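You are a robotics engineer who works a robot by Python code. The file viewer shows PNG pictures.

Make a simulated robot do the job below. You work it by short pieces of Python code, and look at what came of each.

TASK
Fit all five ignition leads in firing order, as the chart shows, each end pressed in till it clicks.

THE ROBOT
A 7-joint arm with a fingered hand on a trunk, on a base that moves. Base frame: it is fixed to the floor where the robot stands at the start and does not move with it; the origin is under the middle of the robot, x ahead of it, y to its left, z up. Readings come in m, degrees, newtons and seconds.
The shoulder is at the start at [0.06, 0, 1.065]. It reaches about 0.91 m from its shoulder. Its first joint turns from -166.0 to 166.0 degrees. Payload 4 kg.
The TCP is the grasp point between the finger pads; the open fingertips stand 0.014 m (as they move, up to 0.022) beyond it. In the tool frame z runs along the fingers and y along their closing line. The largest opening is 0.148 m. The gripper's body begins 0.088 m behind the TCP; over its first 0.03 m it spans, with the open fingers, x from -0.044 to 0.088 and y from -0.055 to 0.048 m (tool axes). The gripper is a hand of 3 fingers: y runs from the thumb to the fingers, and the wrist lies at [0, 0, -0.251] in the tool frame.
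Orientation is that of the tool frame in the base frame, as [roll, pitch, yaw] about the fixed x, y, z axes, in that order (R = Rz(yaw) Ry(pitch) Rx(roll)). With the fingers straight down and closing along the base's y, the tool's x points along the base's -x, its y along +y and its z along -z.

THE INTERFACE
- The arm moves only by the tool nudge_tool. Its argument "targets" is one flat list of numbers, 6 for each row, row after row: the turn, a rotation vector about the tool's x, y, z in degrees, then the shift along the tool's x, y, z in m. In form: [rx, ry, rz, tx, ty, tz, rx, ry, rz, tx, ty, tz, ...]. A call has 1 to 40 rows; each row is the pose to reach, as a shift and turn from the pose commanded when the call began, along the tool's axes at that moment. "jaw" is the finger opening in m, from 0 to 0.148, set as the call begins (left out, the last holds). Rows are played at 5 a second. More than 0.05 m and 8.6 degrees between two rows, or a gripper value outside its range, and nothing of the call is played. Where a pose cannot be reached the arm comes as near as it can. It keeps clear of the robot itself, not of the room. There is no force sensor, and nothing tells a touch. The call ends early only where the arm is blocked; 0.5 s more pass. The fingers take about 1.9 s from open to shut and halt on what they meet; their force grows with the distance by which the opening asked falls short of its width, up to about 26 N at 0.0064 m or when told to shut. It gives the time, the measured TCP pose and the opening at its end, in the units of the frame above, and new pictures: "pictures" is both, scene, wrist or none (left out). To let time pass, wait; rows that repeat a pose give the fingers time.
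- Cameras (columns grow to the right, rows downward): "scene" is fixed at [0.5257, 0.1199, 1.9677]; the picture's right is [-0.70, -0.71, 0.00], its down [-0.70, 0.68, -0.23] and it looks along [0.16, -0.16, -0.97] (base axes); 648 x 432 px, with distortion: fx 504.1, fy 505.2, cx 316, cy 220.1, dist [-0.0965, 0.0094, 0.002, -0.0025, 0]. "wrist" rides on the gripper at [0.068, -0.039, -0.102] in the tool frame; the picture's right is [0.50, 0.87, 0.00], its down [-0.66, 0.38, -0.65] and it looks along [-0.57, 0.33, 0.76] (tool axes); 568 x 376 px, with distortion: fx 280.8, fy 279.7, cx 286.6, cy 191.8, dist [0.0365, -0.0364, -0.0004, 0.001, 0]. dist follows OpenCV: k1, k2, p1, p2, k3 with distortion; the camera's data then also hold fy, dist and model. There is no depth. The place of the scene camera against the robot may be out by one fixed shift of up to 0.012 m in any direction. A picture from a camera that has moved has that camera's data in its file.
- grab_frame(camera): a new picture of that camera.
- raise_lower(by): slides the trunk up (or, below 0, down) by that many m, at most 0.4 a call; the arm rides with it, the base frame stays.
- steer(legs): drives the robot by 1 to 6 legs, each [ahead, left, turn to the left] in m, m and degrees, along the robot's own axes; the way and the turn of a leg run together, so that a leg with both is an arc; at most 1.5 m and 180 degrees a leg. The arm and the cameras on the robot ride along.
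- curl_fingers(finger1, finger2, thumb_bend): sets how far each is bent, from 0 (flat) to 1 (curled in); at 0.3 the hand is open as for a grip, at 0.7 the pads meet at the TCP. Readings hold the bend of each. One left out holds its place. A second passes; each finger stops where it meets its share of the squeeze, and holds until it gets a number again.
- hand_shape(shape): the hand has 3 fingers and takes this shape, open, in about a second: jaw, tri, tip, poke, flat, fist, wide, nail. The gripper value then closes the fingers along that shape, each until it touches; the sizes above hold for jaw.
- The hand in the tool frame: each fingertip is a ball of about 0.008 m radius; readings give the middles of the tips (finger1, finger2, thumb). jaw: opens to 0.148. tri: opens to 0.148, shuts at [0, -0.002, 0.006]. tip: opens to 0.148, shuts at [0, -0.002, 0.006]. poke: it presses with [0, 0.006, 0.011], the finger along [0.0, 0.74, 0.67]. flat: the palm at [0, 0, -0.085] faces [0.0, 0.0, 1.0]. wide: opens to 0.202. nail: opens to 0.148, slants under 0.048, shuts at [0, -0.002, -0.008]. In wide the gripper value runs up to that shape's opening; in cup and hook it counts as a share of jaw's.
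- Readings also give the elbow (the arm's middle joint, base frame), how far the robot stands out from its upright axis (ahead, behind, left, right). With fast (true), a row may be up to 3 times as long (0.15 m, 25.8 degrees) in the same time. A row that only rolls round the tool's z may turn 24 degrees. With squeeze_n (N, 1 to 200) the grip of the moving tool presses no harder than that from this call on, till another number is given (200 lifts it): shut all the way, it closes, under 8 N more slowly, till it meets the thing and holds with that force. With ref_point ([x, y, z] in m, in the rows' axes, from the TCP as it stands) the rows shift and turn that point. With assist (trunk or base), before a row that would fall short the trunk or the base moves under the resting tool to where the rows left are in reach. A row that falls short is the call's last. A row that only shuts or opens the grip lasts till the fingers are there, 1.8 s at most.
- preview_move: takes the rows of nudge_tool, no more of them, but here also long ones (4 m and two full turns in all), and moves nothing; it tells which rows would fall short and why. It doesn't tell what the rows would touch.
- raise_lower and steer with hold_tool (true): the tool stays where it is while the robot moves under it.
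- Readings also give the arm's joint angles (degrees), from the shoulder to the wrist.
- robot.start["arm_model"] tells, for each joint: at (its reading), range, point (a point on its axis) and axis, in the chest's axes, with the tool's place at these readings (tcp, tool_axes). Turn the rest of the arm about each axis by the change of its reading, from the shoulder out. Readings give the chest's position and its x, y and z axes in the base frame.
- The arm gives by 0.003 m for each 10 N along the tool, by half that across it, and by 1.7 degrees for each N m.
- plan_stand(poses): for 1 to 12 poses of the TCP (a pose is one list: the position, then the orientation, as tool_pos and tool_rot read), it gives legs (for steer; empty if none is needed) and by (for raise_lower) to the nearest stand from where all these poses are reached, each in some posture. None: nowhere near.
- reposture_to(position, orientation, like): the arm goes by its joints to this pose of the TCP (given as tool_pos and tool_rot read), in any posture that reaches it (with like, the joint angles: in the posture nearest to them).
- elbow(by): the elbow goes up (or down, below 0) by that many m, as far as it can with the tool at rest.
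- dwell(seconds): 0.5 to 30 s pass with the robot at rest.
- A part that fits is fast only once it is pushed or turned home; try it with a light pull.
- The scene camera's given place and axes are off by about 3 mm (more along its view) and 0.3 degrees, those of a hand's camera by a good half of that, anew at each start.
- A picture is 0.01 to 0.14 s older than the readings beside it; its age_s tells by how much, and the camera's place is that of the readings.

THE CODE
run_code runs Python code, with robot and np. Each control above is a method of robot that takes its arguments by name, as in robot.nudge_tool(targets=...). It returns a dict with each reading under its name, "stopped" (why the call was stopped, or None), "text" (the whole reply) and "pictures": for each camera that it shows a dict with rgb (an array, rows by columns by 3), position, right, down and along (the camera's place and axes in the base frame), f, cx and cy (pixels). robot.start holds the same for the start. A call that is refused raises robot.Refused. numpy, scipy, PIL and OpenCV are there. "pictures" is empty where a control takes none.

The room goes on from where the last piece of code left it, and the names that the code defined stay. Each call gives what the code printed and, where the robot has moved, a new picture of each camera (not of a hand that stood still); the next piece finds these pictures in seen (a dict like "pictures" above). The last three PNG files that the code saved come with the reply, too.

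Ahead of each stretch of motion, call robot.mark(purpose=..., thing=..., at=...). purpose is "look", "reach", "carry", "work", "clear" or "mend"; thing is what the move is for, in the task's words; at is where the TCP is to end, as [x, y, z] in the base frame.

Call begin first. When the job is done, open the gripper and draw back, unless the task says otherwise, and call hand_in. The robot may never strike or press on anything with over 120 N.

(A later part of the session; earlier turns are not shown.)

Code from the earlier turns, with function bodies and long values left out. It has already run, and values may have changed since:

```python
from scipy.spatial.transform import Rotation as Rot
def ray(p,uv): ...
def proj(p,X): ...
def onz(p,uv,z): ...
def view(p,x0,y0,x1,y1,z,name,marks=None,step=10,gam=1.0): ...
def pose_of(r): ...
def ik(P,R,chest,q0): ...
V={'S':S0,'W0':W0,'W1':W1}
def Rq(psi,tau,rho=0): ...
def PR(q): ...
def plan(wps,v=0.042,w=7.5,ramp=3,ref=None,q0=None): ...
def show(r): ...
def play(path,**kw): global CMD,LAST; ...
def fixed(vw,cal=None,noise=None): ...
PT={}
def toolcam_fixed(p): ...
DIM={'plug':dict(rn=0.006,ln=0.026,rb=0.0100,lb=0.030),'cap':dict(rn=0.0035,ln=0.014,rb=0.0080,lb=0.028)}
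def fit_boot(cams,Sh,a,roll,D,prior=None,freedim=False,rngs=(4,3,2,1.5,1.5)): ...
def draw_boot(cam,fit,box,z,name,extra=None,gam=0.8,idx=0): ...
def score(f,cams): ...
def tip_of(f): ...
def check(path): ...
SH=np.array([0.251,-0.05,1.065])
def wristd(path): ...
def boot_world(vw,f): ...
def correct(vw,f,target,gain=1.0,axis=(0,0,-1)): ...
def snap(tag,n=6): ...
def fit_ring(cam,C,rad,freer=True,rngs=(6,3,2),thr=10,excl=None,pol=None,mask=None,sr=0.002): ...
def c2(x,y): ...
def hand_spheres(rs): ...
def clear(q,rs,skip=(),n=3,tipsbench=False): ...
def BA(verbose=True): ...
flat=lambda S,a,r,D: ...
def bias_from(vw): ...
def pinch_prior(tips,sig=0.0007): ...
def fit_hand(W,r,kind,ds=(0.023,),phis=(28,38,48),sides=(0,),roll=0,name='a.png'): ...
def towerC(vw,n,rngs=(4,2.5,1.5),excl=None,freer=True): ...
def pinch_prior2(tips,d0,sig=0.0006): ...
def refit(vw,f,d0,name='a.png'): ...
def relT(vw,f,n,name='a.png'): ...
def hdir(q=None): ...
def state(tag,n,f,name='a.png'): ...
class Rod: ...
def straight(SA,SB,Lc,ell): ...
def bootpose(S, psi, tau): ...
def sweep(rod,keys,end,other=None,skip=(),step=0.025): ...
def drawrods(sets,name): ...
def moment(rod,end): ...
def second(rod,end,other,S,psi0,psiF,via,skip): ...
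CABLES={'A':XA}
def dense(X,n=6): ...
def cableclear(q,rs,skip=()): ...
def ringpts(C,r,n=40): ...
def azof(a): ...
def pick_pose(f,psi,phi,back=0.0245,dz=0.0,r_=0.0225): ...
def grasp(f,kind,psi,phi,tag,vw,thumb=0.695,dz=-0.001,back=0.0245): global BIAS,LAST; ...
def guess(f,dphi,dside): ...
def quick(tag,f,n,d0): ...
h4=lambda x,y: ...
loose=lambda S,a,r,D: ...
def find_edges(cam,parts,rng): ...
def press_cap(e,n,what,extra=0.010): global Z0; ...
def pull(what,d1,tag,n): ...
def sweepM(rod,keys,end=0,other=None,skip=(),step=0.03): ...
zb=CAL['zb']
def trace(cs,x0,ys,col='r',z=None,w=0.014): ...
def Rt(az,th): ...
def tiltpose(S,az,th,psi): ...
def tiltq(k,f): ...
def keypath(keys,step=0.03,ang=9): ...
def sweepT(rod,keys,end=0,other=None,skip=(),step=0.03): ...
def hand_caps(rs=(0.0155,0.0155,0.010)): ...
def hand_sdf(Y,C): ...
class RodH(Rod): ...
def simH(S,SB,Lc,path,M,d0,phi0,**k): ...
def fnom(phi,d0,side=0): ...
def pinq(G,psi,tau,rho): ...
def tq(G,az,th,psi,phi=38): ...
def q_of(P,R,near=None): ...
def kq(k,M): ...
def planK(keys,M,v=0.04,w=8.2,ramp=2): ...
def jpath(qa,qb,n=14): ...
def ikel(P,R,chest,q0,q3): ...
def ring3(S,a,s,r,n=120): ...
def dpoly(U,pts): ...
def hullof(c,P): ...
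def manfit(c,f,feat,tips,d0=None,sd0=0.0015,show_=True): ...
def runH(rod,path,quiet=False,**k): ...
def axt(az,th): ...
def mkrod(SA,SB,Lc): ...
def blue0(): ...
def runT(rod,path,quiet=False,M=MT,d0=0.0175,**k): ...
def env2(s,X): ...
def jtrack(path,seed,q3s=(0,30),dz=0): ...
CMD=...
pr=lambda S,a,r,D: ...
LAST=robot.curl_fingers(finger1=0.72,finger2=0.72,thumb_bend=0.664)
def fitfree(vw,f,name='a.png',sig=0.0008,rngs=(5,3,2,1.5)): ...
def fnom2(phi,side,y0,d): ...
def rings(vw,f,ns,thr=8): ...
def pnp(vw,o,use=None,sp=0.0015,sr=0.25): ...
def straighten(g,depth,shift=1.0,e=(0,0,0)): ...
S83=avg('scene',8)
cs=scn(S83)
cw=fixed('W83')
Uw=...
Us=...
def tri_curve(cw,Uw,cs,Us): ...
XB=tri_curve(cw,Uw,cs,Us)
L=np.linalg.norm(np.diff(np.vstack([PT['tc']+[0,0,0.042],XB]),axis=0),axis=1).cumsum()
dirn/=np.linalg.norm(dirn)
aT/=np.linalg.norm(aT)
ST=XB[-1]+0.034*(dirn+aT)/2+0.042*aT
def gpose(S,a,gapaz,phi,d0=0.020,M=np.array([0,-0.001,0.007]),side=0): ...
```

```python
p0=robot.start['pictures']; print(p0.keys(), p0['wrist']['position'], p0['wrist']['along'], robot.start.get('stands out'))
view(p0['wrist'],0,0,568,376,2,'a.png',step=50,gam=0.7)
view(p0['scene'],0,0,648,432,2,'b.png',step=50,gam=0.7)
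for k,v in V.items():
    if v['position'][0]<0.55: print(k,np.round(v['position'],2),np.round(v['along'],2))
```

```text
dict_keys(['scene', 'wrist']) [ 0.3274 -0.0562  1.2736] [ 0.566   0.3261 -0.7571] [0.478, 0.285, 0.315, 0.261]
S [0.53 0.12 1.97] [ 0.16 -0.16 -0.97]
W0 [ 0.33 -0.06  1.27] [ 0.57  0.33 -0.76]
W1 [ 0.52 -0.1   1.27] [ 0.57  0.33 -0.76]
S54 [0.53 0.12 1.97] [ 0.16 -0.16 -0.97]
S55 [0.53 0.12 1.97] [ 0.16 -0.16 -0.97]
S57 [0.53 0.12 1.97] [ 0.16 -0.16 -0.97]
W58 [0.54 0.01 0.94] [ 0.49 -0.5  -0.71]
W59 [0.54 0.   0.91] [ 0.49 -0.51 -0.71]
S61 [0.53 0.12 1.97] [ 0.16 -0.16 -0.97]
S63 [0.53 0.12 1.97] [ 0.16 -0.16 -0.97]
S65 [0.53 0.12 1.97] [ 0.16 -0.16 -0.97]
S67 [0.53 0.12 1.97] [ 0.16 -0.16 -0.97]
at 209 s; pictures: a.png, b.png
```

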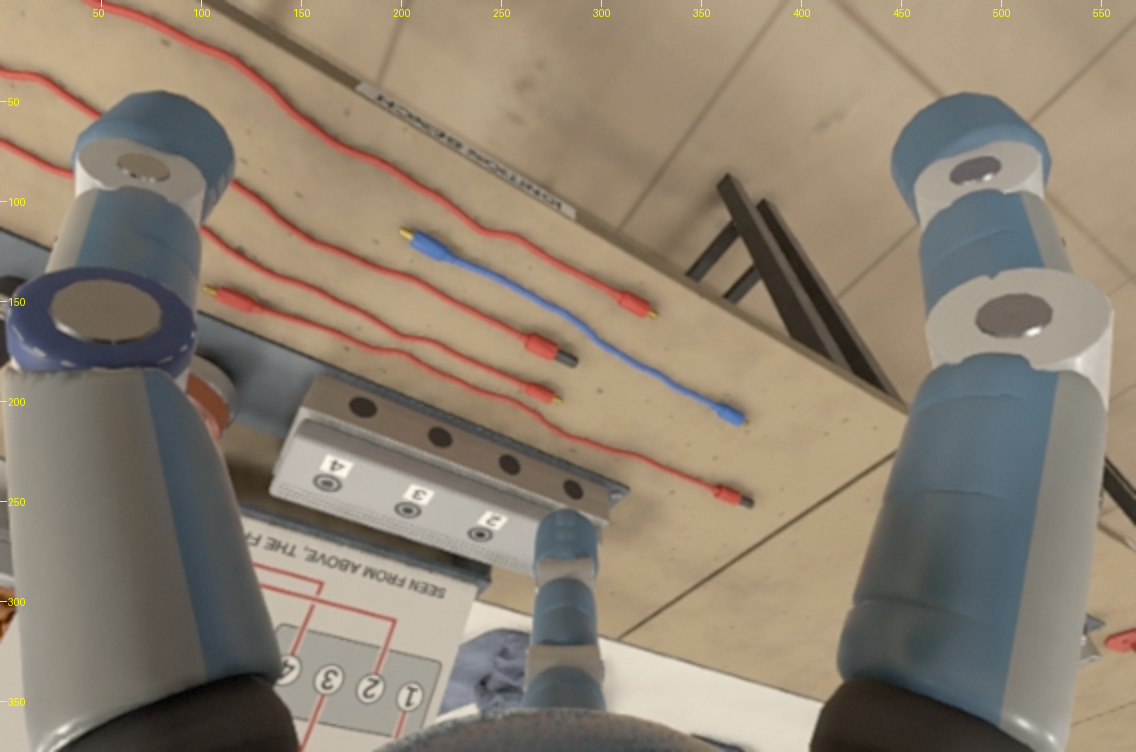

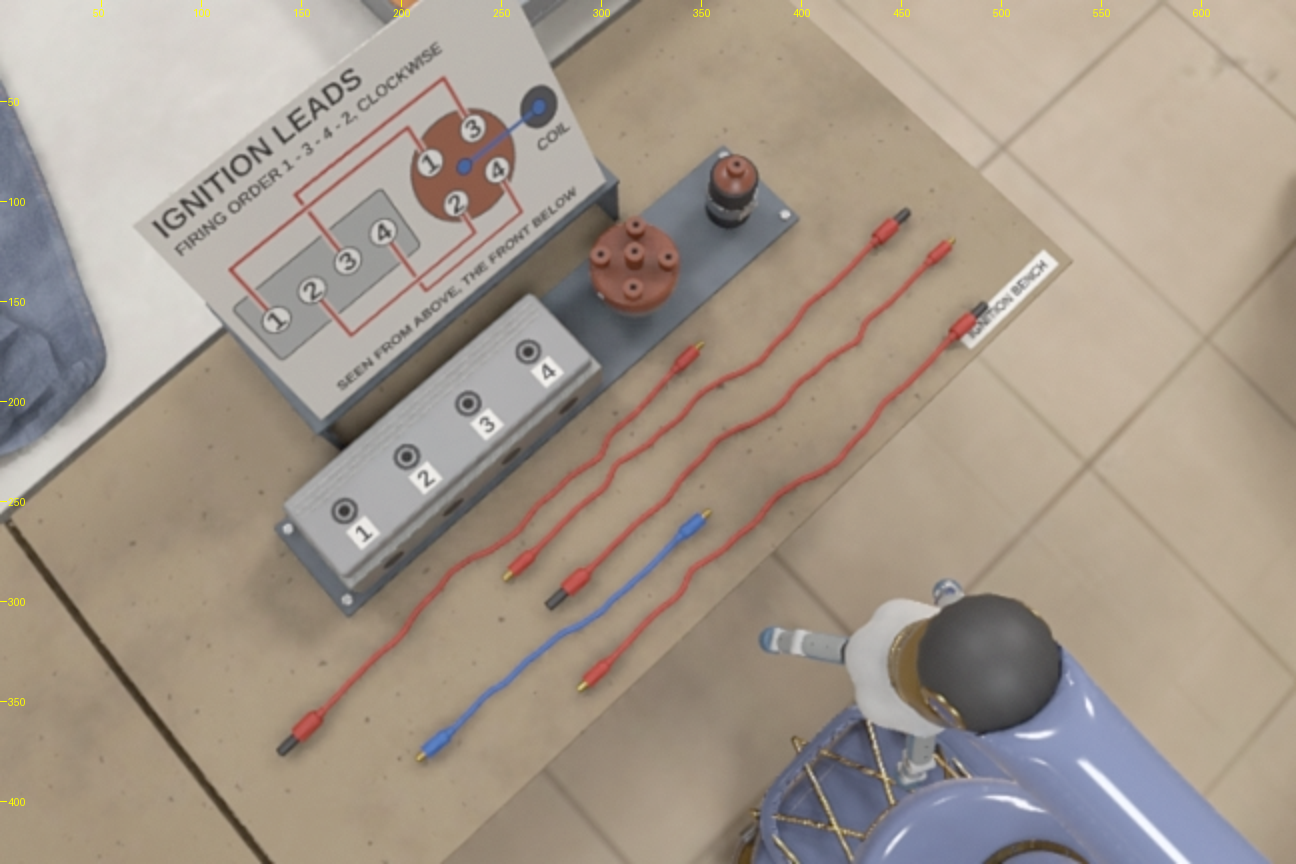

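```python
view(p0['scene'],340,310,500,432,7,'a.png',step=10,gam=0.7)
view(S83,320,280,480,432,7,'b.png',step=10,gam=0.7)
w0=p0['wrist']
print('legs',[np.round(onz(w0,np.array(u,float),0),3) for u in ((363,88),(382,100))])
for z in (0.1,0.2,0.3,0.45,0.6,0.75,0.9):
    print(z,[np.round(onz(cs,np.array(u,float),z)[:2]-[0.1917,-0.0457],3) for u in ((366,318),(345,352),(399,297),(435,292),(336,394),(385,335))])
```

```text
legs [array([0.569, 0.481, 0.   ]), array([0.569, 0.594, 0.   ])]
0.1 [array([ 0.256, -0.014]), array([0.225, 0.126]), array([ 0.224, -0.155]), array([ 0.142, -0.264]), array([0.144, 0.251]), array([ 0.165, -0.02 ])]
0.2 [array([ 0.26 , -0.005]), array([0.23 , 0.128]), array([ 0.229, -0.138]), array([ 0.152, -0.241]), array([0.154, 0.247]), array([ 0.174, -0.01 ])]
0.3 [array([0.264, 0.005]), array([0.236, 0.13 ]), array([ 0.235, -0.121]), array([ 0.162, -0.218]), array([0.164, 0.242]), array([ 0.183, -0.   ])]
0.45 [array([0.27, 0.02]), array([0.245, 0.133]), array([ 0.244, -0.095]), array([ 0.177, -0.183]), array([0.179, 0.235]), array([0.196, 0.015])]
0.6 [array([0.276, 0.034]), array([0.253, 0.137]), array([ 0.253, -0.069]), array([ 0.193, -0.149]), array([0.194, 0.229]), array([0.21, 0.03])]
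0.75 [array([0.282, 0.049]), array([0.262, 0.14 ]), array([ 0.261, -0.043]), array([ 0.208, -0.114]), array([0.209, 0.222]), array([0.223, 0.045])]
0.9 [array([0.288, 0.063]), array([0.271, 0.143]), array([ 0.27 , -0.018]), array([ 0.223, -0.08 ]), array([0.224, 0.215]), array([0.236, 0.06 ])]
at 209 s; pictures: a.png, b.png
```

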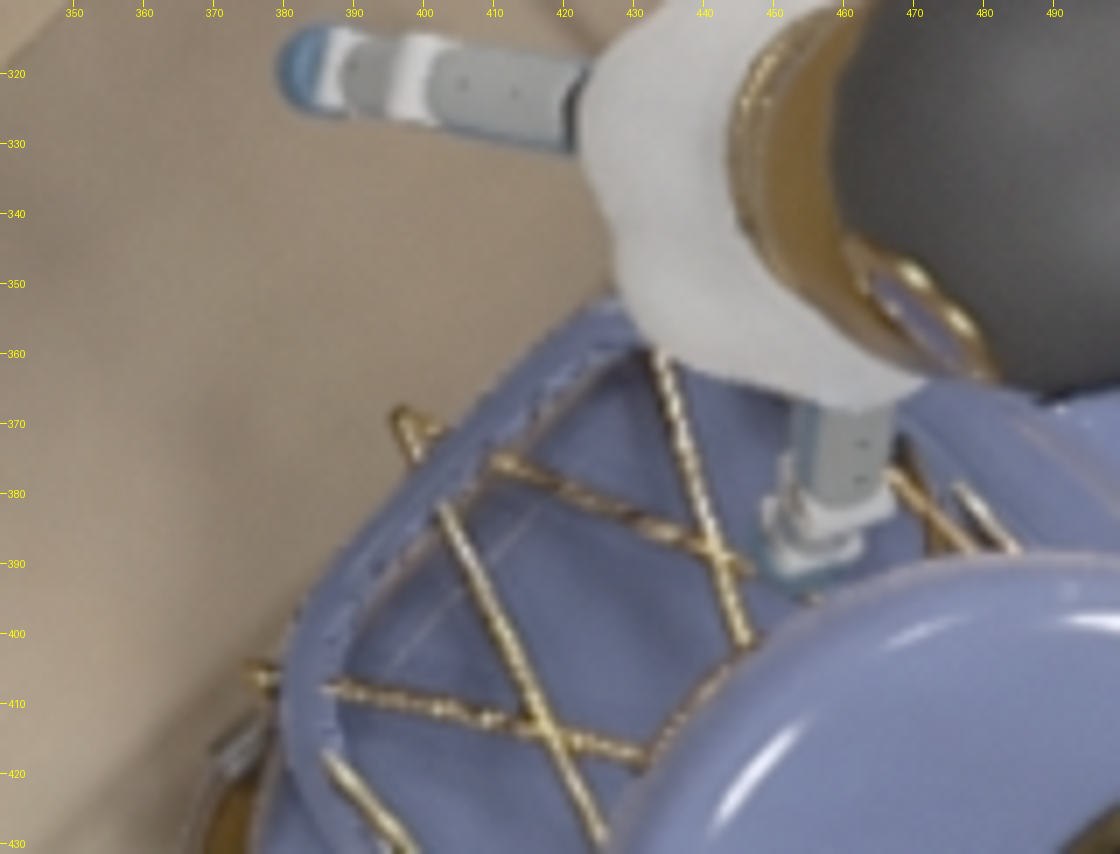

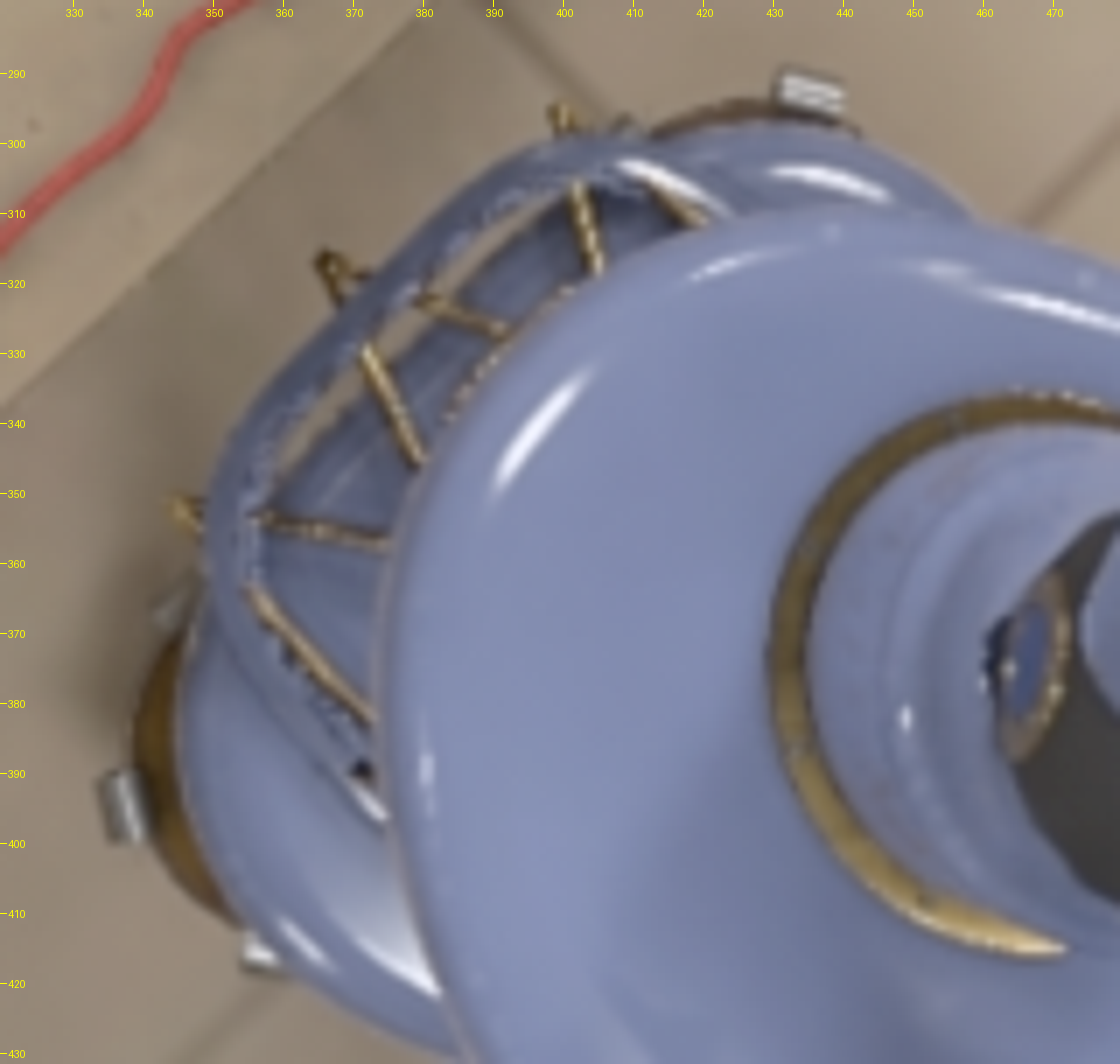

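```python
print([np.round(onz(cs,np.array(u,float),zb),3) for u in ((222,432),(322,337),(383,280),(535,131))])
dB=np.array([0.24-0.1917,-0.38+0.0457,0])
for t in np.linspace(0,1,9):
    q=CMD.copy(); q[:3]+=dB*t; print(round(t,2),clear(q,(0.019,)*3,n=1),cableclear(q,(0.019,)*3)[0])
chestN=np.array([0.24,-0.383,1.064])
qg=gpose(ST,aT,126,24); print(qg,clear(qg,(0.022,)*3))
qi=gpose(PT['co'],np.array([0,0,-1.]),115,24); print(qi)
qv=qg.copy(); qv[:3]+=[0.0,-0.06,0.085]
for q in (qv,qg,qi):
    j,e=ik(*PR(q),chestN,np.array([0,50,0,40,0,70,-120.])); print(np.round(j),e)
```

```text
[array([0.523, 0.409, 0.801]), array([0.516, 0.109, 0.801]), array([ 0.509, -0.082,  0.801]), array([ 0.495, -0.631,  0.801])]
0.0 [(40.3, 'boot tc', 'f10')] (40.1, 'blue', 'f10')
0.12 [(45.2, 'boot tc', 'f10')] (36.8, 'blue', 'f10')
0.25 [(68.0, 'boot tc', 'f10')] (38.4, 'blue', 'f11')
0.38 [(58.7, 'co', 'th0')] (32.8, 'blue', 'f10')
0.5 [(52.8, 'co', 'th0')] (37.2, 'blue', 'f10')
0.62 [(63.2, 'co', 'f10')] (59.5, 'blue', 'f10')
0.75 [(88.3, 'co', 'f10')] (88.9, 'blue', 'f11')
0.88 [(118.8, 'co', 'f10')] (120.5, 'blue', 'f11')
1.0 [(152.0, 'co', 'f11')] (153.4, 'blue', 'f11')
[  0.8801  -0.4022   0.8475 216.      -7.4081 -10.2334] [(5.1, 'coilb', 'f10'), (19.4, 'co', 'f12'), (23.2, 'plate', 'th0')]
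[  0.8477  -0.3657   0.9504 205.     -24.      -0.    ]
[   7.   62.   -0.   37.   -2.   94. -132.] 0.002593488607239396
[   2.   65.    0.   46.   -1.   82. -127.] 0.0007215689350760992
[   9.   49.    3.   61.   18.   83. -126.] 0.0009480560648170067
at 209 s; pictures: none, as the robot has not moved
```

```python
robot.mark(purpose='reach',thing='coil lead, coil end',at=[0.88,-0.402,0.848])
r=robot.steer(legs=[[0.047,-0.334,0]]); LAST=r; print(r['text'])
```

```text
t: 211.4
tool_pos: [0.8372, -0.5487, 0.9887]
tool_rot: [144.2, 5.7, 83.6]
opening: 0.0222
shape: jaw
bend: [0.64, 0.64, 0.64]
fingertips: [[0.017, 0.0097, 0.0066], [-0.0158, 0.0087, 0.0054], [0.0006, -0.0189, 0.0063]]
joint angles: [59.3, 27.3, 51.3, 111.1, 122.8, -22.2, -145.2]
elbow: [0.4122, -0.521, 1.3536]
trunk travel left (down, up): [-0.5, 0.09]
robot x, y, heading: [0.242, -0.3854, -0.1]
stands out: [0.627, 0.342, 0.315, 0.314]
chest position: [0.2392, -0.3833, 1.0649]
chest axes: [[1.0, 0.0006, 0.0], [-0.0006, 1.0, -0.0002], [0.0, 0.0002, 1.0]]
at 211 s; pictures: scene, wrist
```

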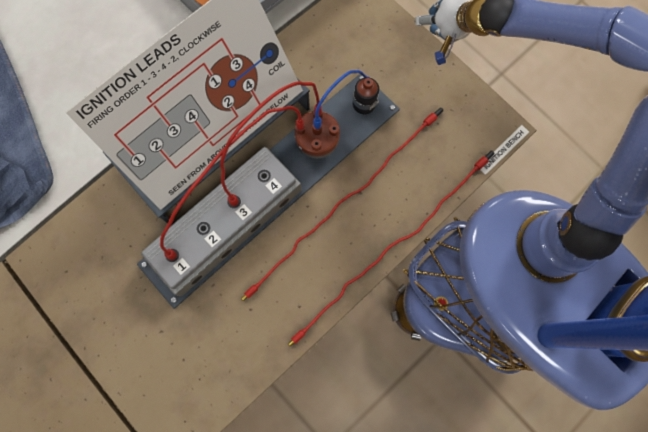

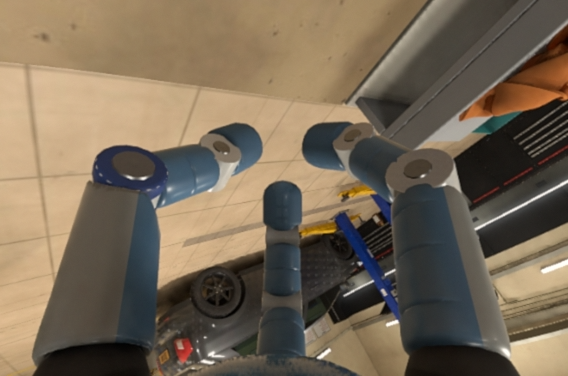

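```python
chest=np.array(LAST['chest position']); SH=chest+[0.06,0,0]
CMD=q_of(*pose_of(LAST),84); print(CMD)
def incam(q,X):
    P,R=PR(q); c=toolcam_fixed(V['W83']); return proj(c,(np.atleast_2d(X)-P)@R)
for off in ([0.0,-0.06,0.085],[0.005,-0.04,0.075],[0.0,-0.045,0.09]):
    qv=qg.copy(); qv[:3]+=off; print(off,np.round(incam(qv,[ST+aT*0.0124,ST,ST-aT*0.03,PT['co']])),clear(qv,(0.019,)*3,n=1),cableclear(qv,(0.019,)*3)[0])
qv=qg.copy(); qv[:3]+=[0.0,-0.045,0.085]
jv,e=ik(*PR(qv),chest,np.array([0,50,0,40,0,70,-120.])); print(jv,e)
jpath(np.array(LAST['joint angles']),jv,10)
```

```text
[  0.8372  -0.5487   0.9887  83.6    -35.8      5.7   ]
[0.0, -0.06, 0.085] [[279. 143.]
 [284. 152.]
 [296. 176.]
 [384. 249.]] [(60.3, 'coilb', 'f20')] (54.0, 'blue', 'f20')
[0.005, -0.04, 0.075] [[276. 126.]
 [281. 135.]
 [295. 161.]
 [392. 239.]] [(43.2, 'coilb', 'f20')] (35.6, 'blue', 'f20')
[0.0, -0.045, 0.09] [[271. 127.]
 [275. 136.]
 [288. 159.]
 [375. 231.]] [(51.3, 'coilb', 'f20')] (43.3, 'blue', 'f20')
[   5.7644   61.717     0.0396   37.3938   -1.2506   93.4319 -131.0161] 0.0023716566151461295
0.0 [  0.84  -0.55   0.99  83.67 -35.87   5.82] elbow [ 0.41 -0.52  1.35] [(153.6, 'co', 'f11')] (155.1, 'blue', 'f11')
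0.11 [  0.92  -0.55   1.03  92.89 -49.92  10.42] elbow [ 0.44 -0.52  1.34] [(150.4, 'co', 'cam')] (147.6, 'blue', 'cam')
0.22 [  0.98  -0.52   1.07 103.68 -59.95  17.4 ] elbow [ 0.46 -0.53  1.32] [(155.6, 'co', 'cam')] (145.8, 'blue', 'cam')
0.33 [  1.01  -0.49   1.09 116.85 -64.57  25.74] elbow [ 0.49 -0.52  1.31] [(156.9, 'co', 'cam')] (143.6, 'blue', 'cam')
0.44 [  1.02  -0.44   1.08 133.92 -62.22  33.46] elbow [ 0.51 -0.52  1.29] [(118.8, 'chart', 'f10')] (136.8, 'blue', 'cam')
0.56 [  1.01  -0.4    1.06 155.71 -52.26  37.43] elbow [ 0.54 -0.5   1.27] [(83.6, 'chart', 'f10')] (114.0, 'blue', 'f11')
0.67 [  0.99  -0.38   1.01 179.12 -37.96  34.46] elbow [ 0.56 -0.49  1.25] [(64.2, 'chart', 'f20')] (75.3, 'blue', 'f11')
0.78 [   0.95   -0.39    0.97 -161.78  -25.14   23.99] elbow [ 0.58 -0.47  1.23] [(64.6, 'chart', 'f20')] (46.3, 'blue', 'f11')
0.89 [   0.91   -0.41    0.94 -149.52  -15.63    8.22] elbow [ 0.6  -0.44  1.21] [(44.1, 'coilb', 'f10')] (32.9, 'blue', 'f10')
1.0 [   0.88   -0.45    0.93 -144.     -7.41  -10.23] elbow [ 0.61 -0.41  1.19] [(50.3, 'coilb', 'f20')] (42.8, 'blue', 'f20')
at 211 s; pictures: none, as the robot has not moved
```

```python
def rpy_of(q): return [float(x) for x in Rot.from_matrix(PR(q)[1]).as_euler('xyz',degrees=True)]
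robot.mark(purpose='reach',thing='coil lead, coil end',at=[0.88,-0.402,0.848])
r=robot.reposture_to(position=[float(x) for x in qv[:3]],orientation=rpy_of(qv),like=[float(x) for x in jv]); LAST=r; CMD=qv.copy(); show(r)
snap('W84',8)
view(V['W84'],0,0,568,376,2,'a.png',step=50,gam=0.7)
view(V['W84'],220,90,380,230,7,'b.png',step=10,gam=0.6)
```

```text
t 214.5 stopped None pos [ 0.8817 -0.4476  0.9331] err mm [ 1.6 -0.4  0.6] rot err [-0.15 -0.15  0.04] open 0.0223 bend [0.64, 0.64, 0.64] 
 tips [[0.0164, 0.0101, 0.0059], [-0.0158, 0.0087, 0.0054], [0.0006, -0.0189, 0.0063]] 
 q [4.7, 61.9, -3.2, 37.1, 1.4, 93.3, -131.9] chest [0.2393, -0.3831, 1.0653]
at 214 s; pictures: scene, wrist, a.png, b.png
```

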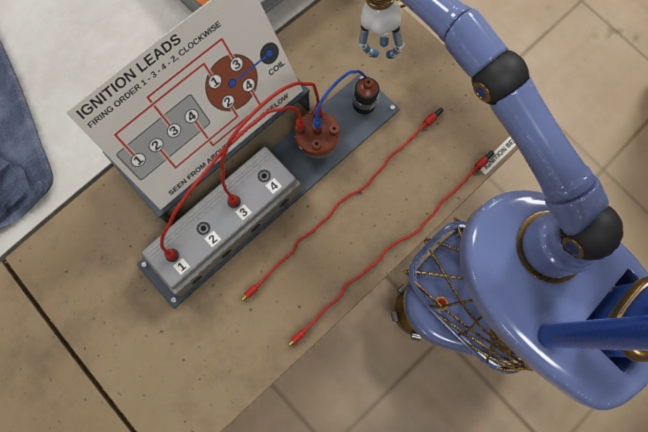

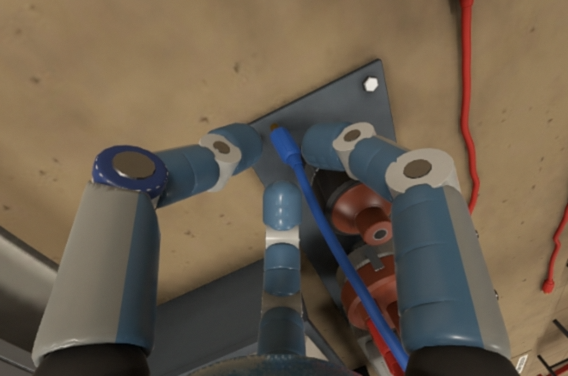

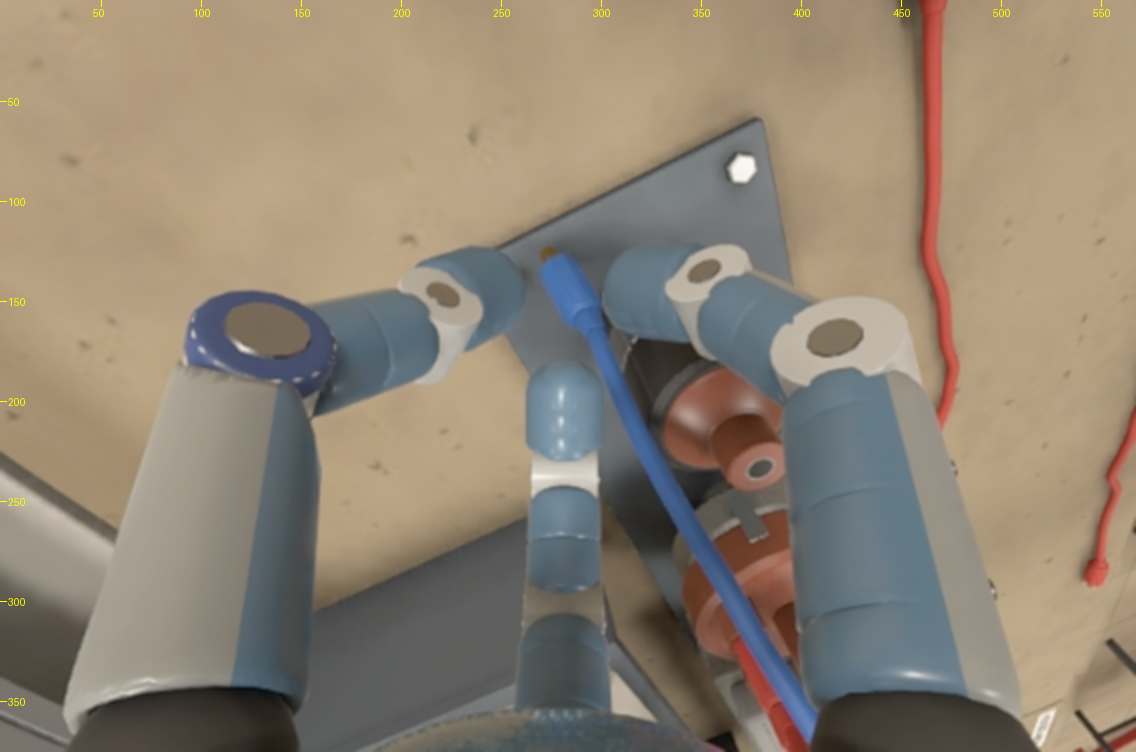

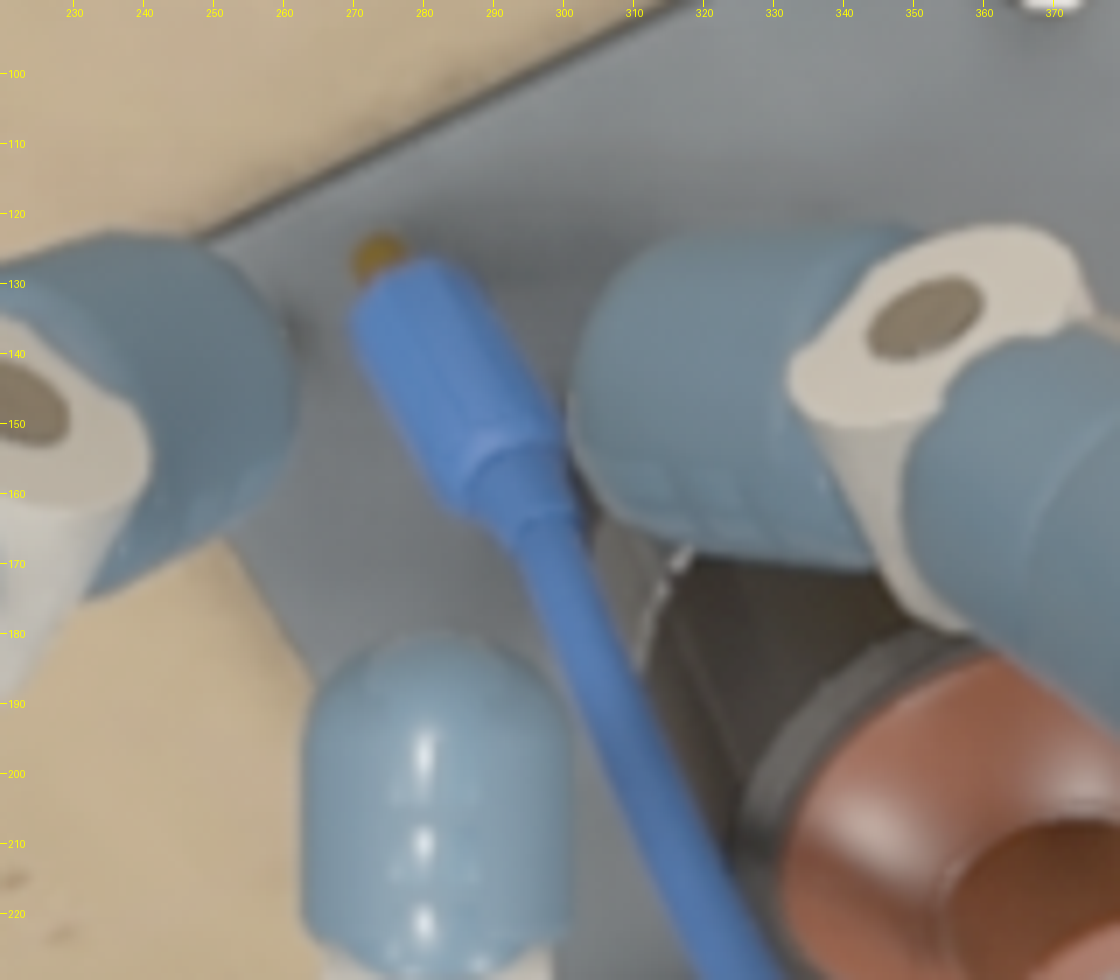

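```python
c=fixed('W84')
best=None
for roll in (0,15,30):
    f=fit_boot([c],ST,aT,roll,DIM['cap'],prior=lambda S,a,r,D:[(S[2]-ST[2])/0.006,(a[1]-aT[1])/0.15,(a[0]-aT[0])/0.15],rngs=(5,3,2,1.5))
    sc=score(f,[c]); print(roll,round(sc,1),f[0],f[1],round(f[2],1),np.round(f[5][:5],2),'tip',tip_of(f))
    if best is None or sc>best[0]: best=(sc,f)
fT=best[1]; draw_boot(c,fT,(240,105,330,185),12,'a.png',gam=0.7)
Ch,rh,Yh=fit_ring(c,PT['co'],0.0038,pol=1,rngs=(6,3,2,1.5),thr=8,sr=0.0005); print('coil',(Ch-PT['co'])*1000,rh)
print(np.round(proj(c,XB[-3:])))
view(V['W84'],290,150,410,310,7,'b.png',step=10,gam=0.6,marks=list(proj(c,XB[-3:]))+list(Yh))
```

```text
0 20.9 [ 0.8784 -0.4131  0.8296] [ 0.0649 -0.1188 -0.9908] -1.4 [0.26 1.54 3.05 0.42 3.07] tip [ 0.8792 -0.4146  0.8173]
15 37.2 [ 0.8788 -0.4119  0.8248] [ 0.081  -0.3151 -0.9456] 16.8 [0.15 1.02 2.32 0.27 0.81] tip [ 0.8798 -0.4158  0.813 ]
30 36.4 [ 0.8788 -0.4115  0.8239] [ 0.0804 -0.3186 -0.9445] 18.3 [0.15 0.99 2.23 0.27 0.82] tip [ 0.8798 -0.4155  0.8121]
coil [0.4452 0.32   0.    ] 0.003943022450724342
[[362. 284.]
 [335. 243.]
 [315. 205.]]
at 214 s; pictures: a.png, b.png
```

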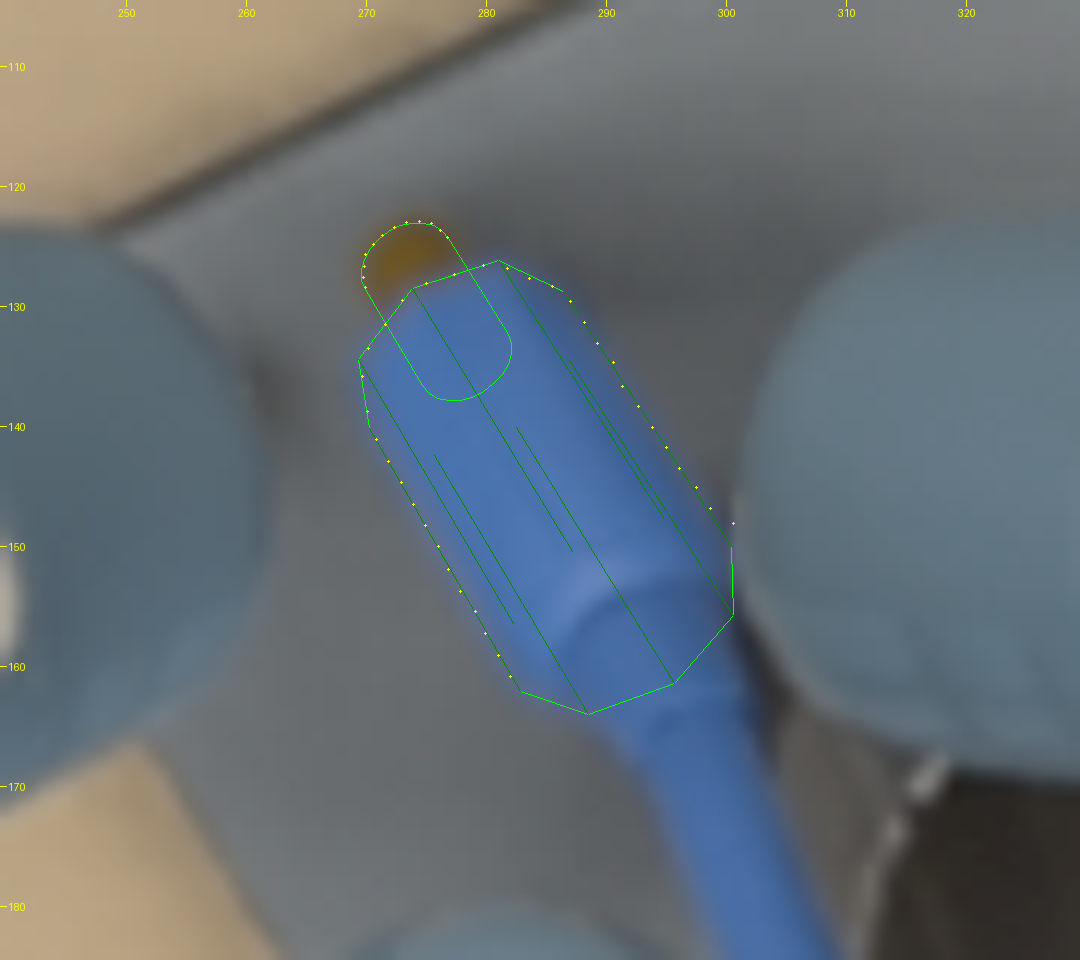

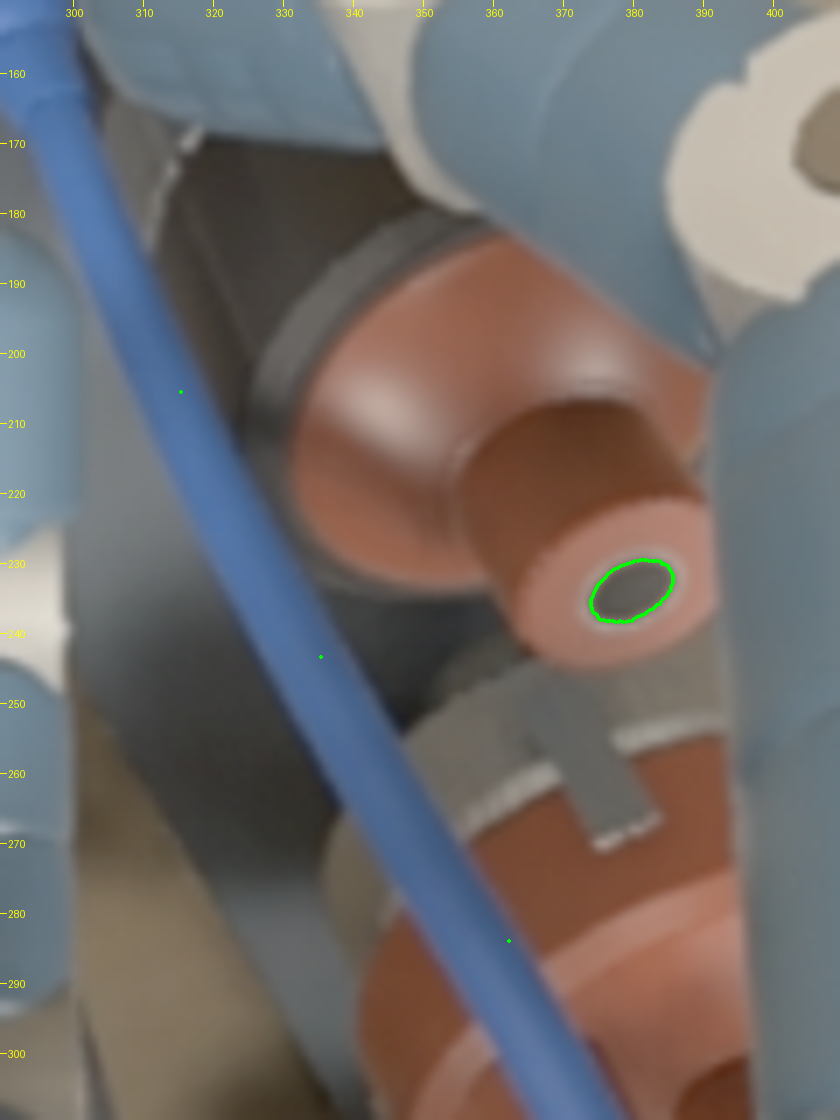

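```python
BIAS=bias_from('W84'); print(BIAS)
ST,aT=fT[0],fT[1]
CABLES['blue']=np.vstack([PT['tc'],PT['tc']+[0,0,0.042],XB,ST-aT*0.042,ST-aT*0.02,ST])
qg=gpose(ST-BIAS,aT,124,24,d0=0.019); print(qg)
q1=qg.copy(); q1[:3]+=[0.008,-0.016,0.030]
path=plan([q1],v=0.022,ramp=2)
for q in list(path)+list(plan([qg],v=0.008,q0=q1,ramp=1)): print(np.round(q[:3],3),clear(q,(0.021,)*3,n=1),cableclear(q,(0.021,)*3)[0])
check(list(path)+[qg])
robot.mark(purpose='reach',thing='coil lead, coil end',at=list(qg[:3]))
play(path,jaw=0.027)
snap('W85',8); c2=fixed('W85')
f=fit_boot([c,c2],fT[0],fT[1],fT[2],DIM['cap'],rngs=(5,3,2,1.5)); print(f[0],f[1],f[2],np.round(f[5][:5],2),score(f,[c,c2]))
f2=fit_boot([c2],f[0],f[1],f[2],DIM['cap'],rngs=(3,2,1.5)); print(f2[0],f2[1],f2[2],np.round(f2[5][:5],2))
draw_boot(c2,f2,(220,85,350,195),9,'a.png',gam=0.7)
```

```text
[0.0013 0.0006 0.0005]
[  0.8765  -0.4059   0.8493 214.      -6.1513  -6.5785]
[ 0.881 -0.443  0.924] [(41.1, 'coilb', 'f20')] (33.9, 'blue', 'f20')
[ 0.882 -0.435  0.906] [(31.0, 'coilb', 'f20')] (21.4, 'blue', 'f20')
[ 0.884 -0.426  0.888] [(25.7, 'coilb', 'f20')] (9.6, 'blue', 'f20')
[ 0.884 -0.422  0.879] [(24.2, 'coilb', 'f20')] (6.2, 'blue', 'f20')
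[ 0.883 -0.419  0.873] [(20.9, 'coilb', 'f10')] (3.5, 'blue', 'f20')
[ 0.881 -0.415  0.867] [(17.7, 'coilb', 'f10')] (2.1, 'blue', 'f20')
[ 0.88  -0.412  0.861] [(14.4, 'coilb', 'f10')] (2.4, 'blue', 'f20')
[ 0.878 -0.409  0.855] [(11.2, 'coilb', 'f10')] (4.5, 'blue', 'f20')
[ 0.876 -0.406  0.849] [(7.9, 'coilb', 'f10')] (7.7, 'blue', 'f20')
5 every row is in reach
t 215.9 stopped None pos [ 0.8856 -0.4218  0.8796] err mm [1.1 0.1 0.3] rot err [ 0.11  0.1  -0.02] open 0.0268 bend [0.63, 0.62, 0.63] 
 tips [[0.0182, 0.0111, 0.006], [-0.0198, 0.0108, 0.0054], [0.0008, -0.0207, 0.0062]] 
 q [3.3, 60.0, -2.0, 49.7, 2.7, 79.3, -128.7] chest [0.2393, -0.3831, 1.0653]
[ 0.8788 -0.4126  0.8254] [ 0.0738 -0.3163 -0.9458] 14.322834808465975 [0.11 0.54 1.22 0.15 0.46] 84.31030286308459
[ 0.8789 -0.4124  0.8245] [ 0.0706 -0.3197 -0.9449] 14.118064305012744 [0.16 0.79 1.76 0.18 0.53]
at 216 s; pictures: scene, wrist, a.png
```

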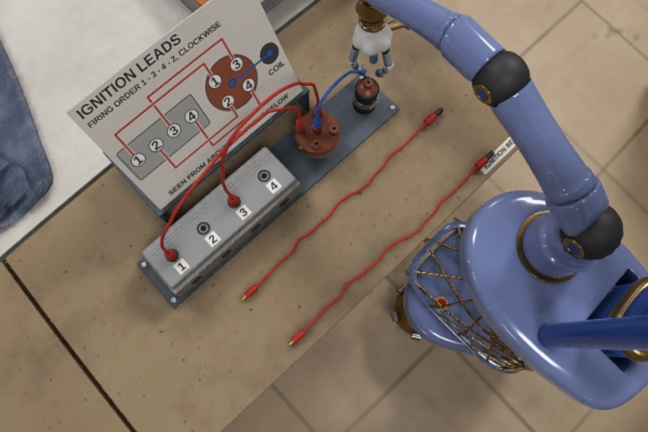

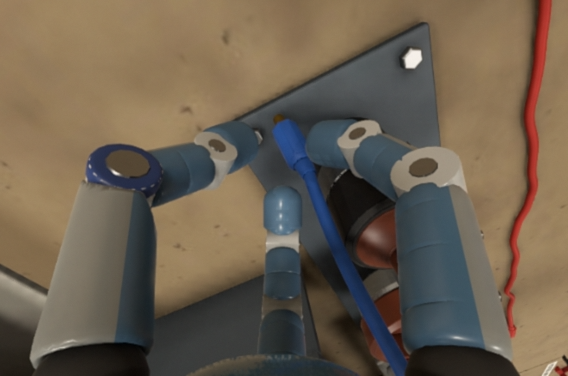

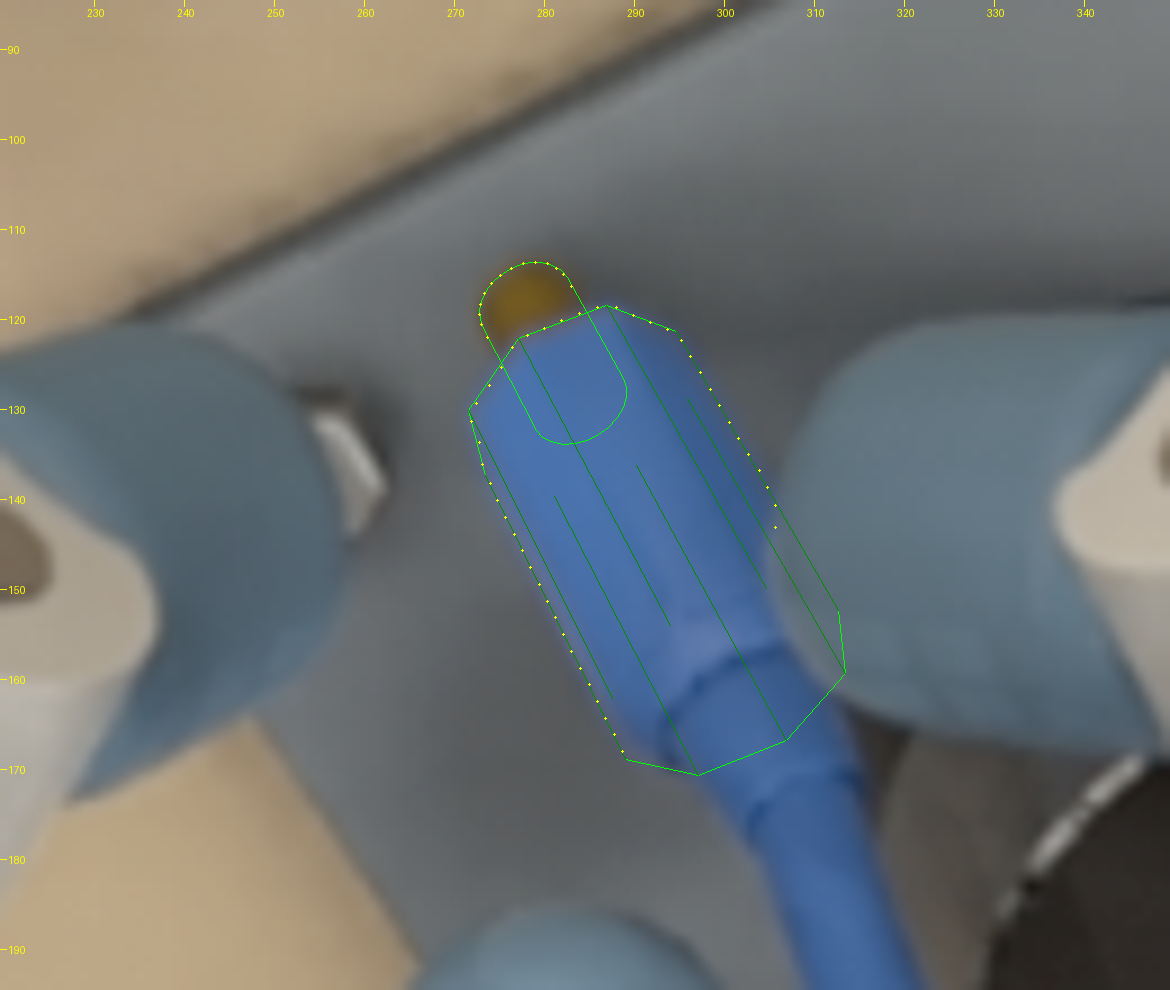

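```python
BIAS=bias_from('W85'); ST,aT=(f[0]+f2[0])/2,f[1]
qg=gpose(ST-BIAS,aT,124,24,d0=0.0185)
qa=qg.copy(); qa[:3]+=[0.0056,-0.004,0.018]; qb=qg.copy(); qb[:3]+=[0.0014,-0.0003,0.008]
path=plan([qa,qb,qg],v=0.012,ramp=2); check(path)
robot.mark(purpose='reach',thing='coil lead, coil end',at=list(qg[:3]))
play(path)
play([qg],jaw=0.0)
snap('W86',6)
P,R=PR(qg); f0=(R.T@(ST-BIAS-P),R.T@aT,14,DIM['cap'])
best=None
for roll in (0,15,30):
    g=fit_boot([toolcam_fixed(V['W86'])],f0[0],f0[1],roll,DIM['cap'],prior=lambda S,a,r,D:[(S[2]-f0[0][2])/0.002],rngs=(5,3,2,1.5)); sc=score(g,[toolcam_fixed(V['W86'])])
    if best is None or sc>best[0]: best=(sc,g)
f86=fitfree('W86',best[1],name='a.png')
```

```text
4 every row is in reach
t 217.2 stopped None pos [ 0.8778 -0.4052  0.8486] err mm [ 0.5  1.6 -1. ] rot err [-0.12 -0.05 -0.08] open 0.0268 bend [0.63, 0.62, 0.63] 
 tips [[0.0182, 0.0111, 0.006], [-0.0198, 0.0108, 0.0054], [0.0008, -0.0207, 0.0062]] 
 q [1.9, 60.5, -1.8, 54.2, 2.4, 74.7, -127.3] chest [0.2393, -0.383, 1.0653]
t 218.6 stopped None pos [ 0.8778 -0.4054  0.8486] err mm [ 0.5  1.4 -1. ] rot err [-0.12 -0.05 -0.08] open 0.0134 bend [0.69, 0.67, 0.67] 
 tips [[0.0096, 0.006, 0.005], [-0.0125, 0.007, 0.0054], [0.0002, -0.0117, 0.0051]] 
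 q [1.9, 60.5, -1.8, 54.2, 2.4, 74.6, -127.3] chest [0.2393, -0.3831, 1.0653]
score 32 phi 19.2 side 2.3 roll 13 d0 23.9 offset -6.1 contacts behind shoulder [23.5 24.3 18. ] radial [11.7 13.6 11.1] S [ 0.0003 -0.0071  0.0257] sd [0.53 0.22 1.11 0.31 0.29]
at 219 s; pictures: scene, wrist, a.png
```

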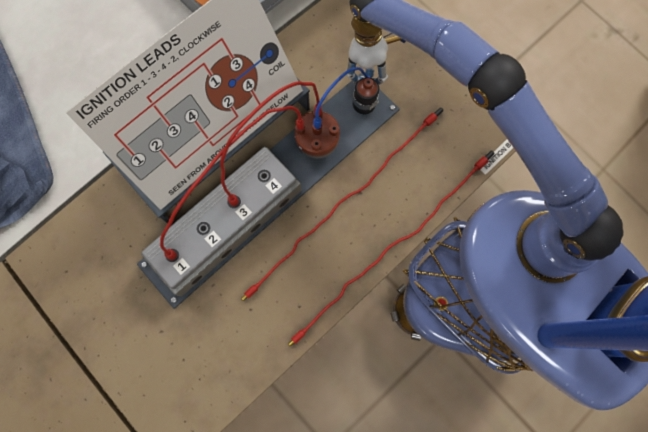

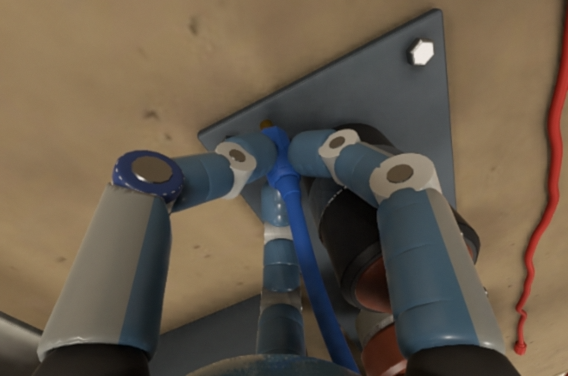

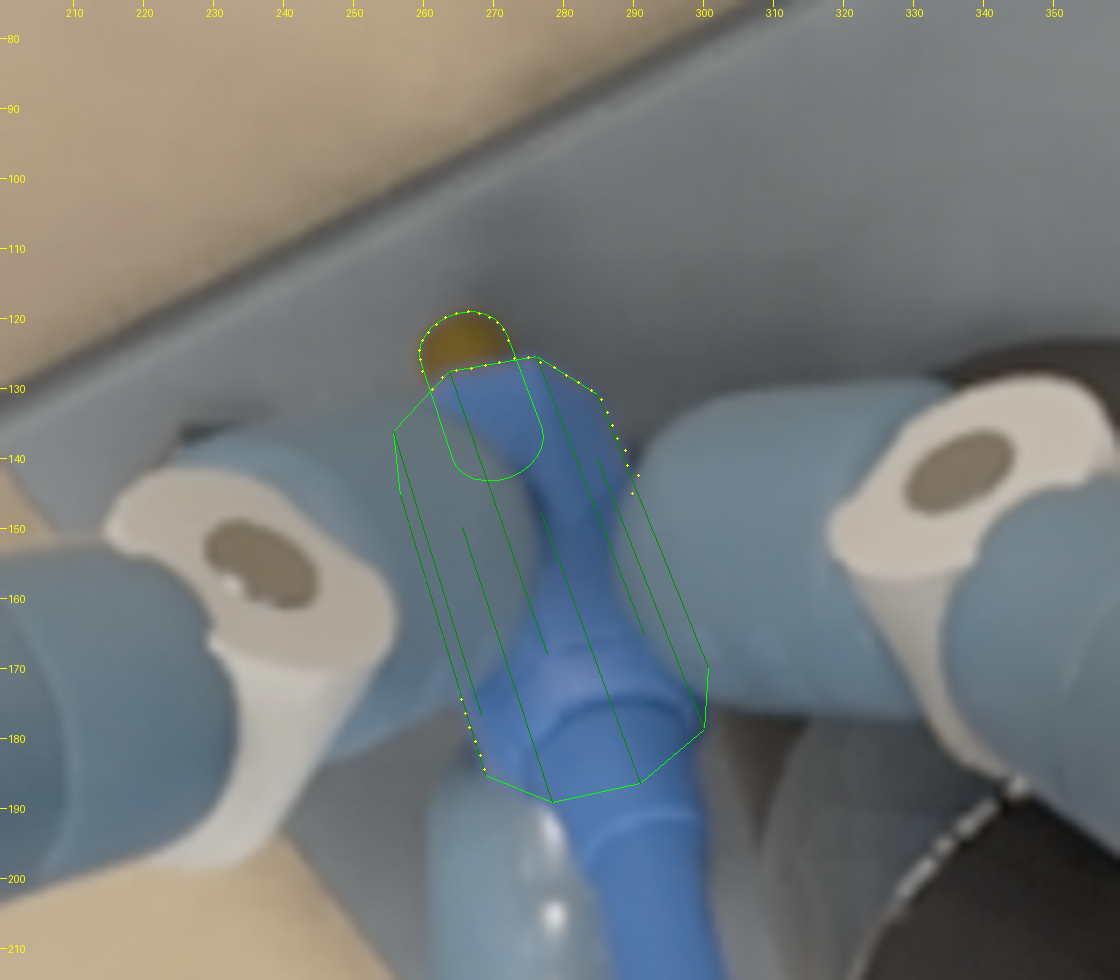

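```python
def upq(vw,f,target,dpsi=0,axis=(0,0,-1),gain=1.0):
    q=correct(vw,f,target,gain=gain,axis=axis); P,R=PR(q); T=tip_of(f); Rn=Rot.from_euler('z',dpsi,degrees=True).as_matrix()@R
    return q_of(P+R@T-Rn@T,Rn,CMD[3]+dpsi)
tp,ax=boot_world('W86',f86); print(tp,ax)
co=PT['co']+[0.0004,0.0003,0]
k1=upq('W86',f86,tp+[0.0,-0.002,0.04],-2,gain=0.25)
k2=upq('W86',f86,[0.872,-0.408,0.905],-8,gain=0.7)
k3=upq('W86',f86,[0.857,-0.384,0.933],-15,gain=0.95)
k4=upq('W86',f86,co+[0,0,0.007],-18)
path=plan([k1,k2,k3,k4],v=0.022,w=4,ramp=3,ref=tip_of(f86))
for q in path: print(np.round(q,3),clear(q,(0.014,)*3,n=1),np.round(PR(q)[0]+PR(q)[1]@tip_of(f86),3))
print(wristd(path)); check(path)
```

```text
[ 0.8789 -0.4144  0.8116] [-0.0069 -0.2753 -0.9613]
[  0.877  -0.408   0.856 213.869  -6.809  -6.64 ] [(10.0, 'coilb', 'f10')] [ 0.877 -0.416  0.818]
[  0.877  -0.41    0.87  213.393  -7.849  -5.9  ] [(11.8, 'coilb', 'f10')] [ 0.877 -0.417  0.832]
[  0.877  -0.412   0.89  212.324  -9.61   -4.641] [(13.7, 'coilb', 'f10')] [ 0.877 -0.418  0.852]
[  0.876  -0.412   0.911 210.738 -11.673  -3.153] [(16.2, 'coilb', 'f20')] [ 0.876 -0.416  0.872]
[  0.873  -0.41    0.931 208.515 -13.917  -1.526] [(26.5, 'co', 'f10')] [ 0.873 -0.413  0.892]
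[  0.869  -0.407   0.949 205.79  -15.938  -0.059] [(28.4, 'co', 'f10')] [ 0.869 -0.408  0.91 ]
[  0.863  -0.398   0.965 202.63  -17.544   1.109] [(34.0, 'co', 'f10')] [ 0.862 -0.398  0.925]
[  0.854  -0.385   0.972 199.198 -18.759   1.991] [(36.3, 'co', 'th0')] [ 0.854 -0.383  0.933]
[  0.848  -0.373   0.971 197.299 -19.198   2.31 ] [(29.8, 'co', 'th0')] [ 0.848 -0.371  0.932]
[  0.845  -0.367   0.97  196.523 -19.312   2.392] [(27.1, 'co', 'th0')] [ 0.845 -0.365  0.931]
[0.621 0.622 0.624 0.625 0.623 0.619 0.611 0.597 0.586 0.581]
10 every row is in reach
at 219 s; pictures: scene, wrist
```

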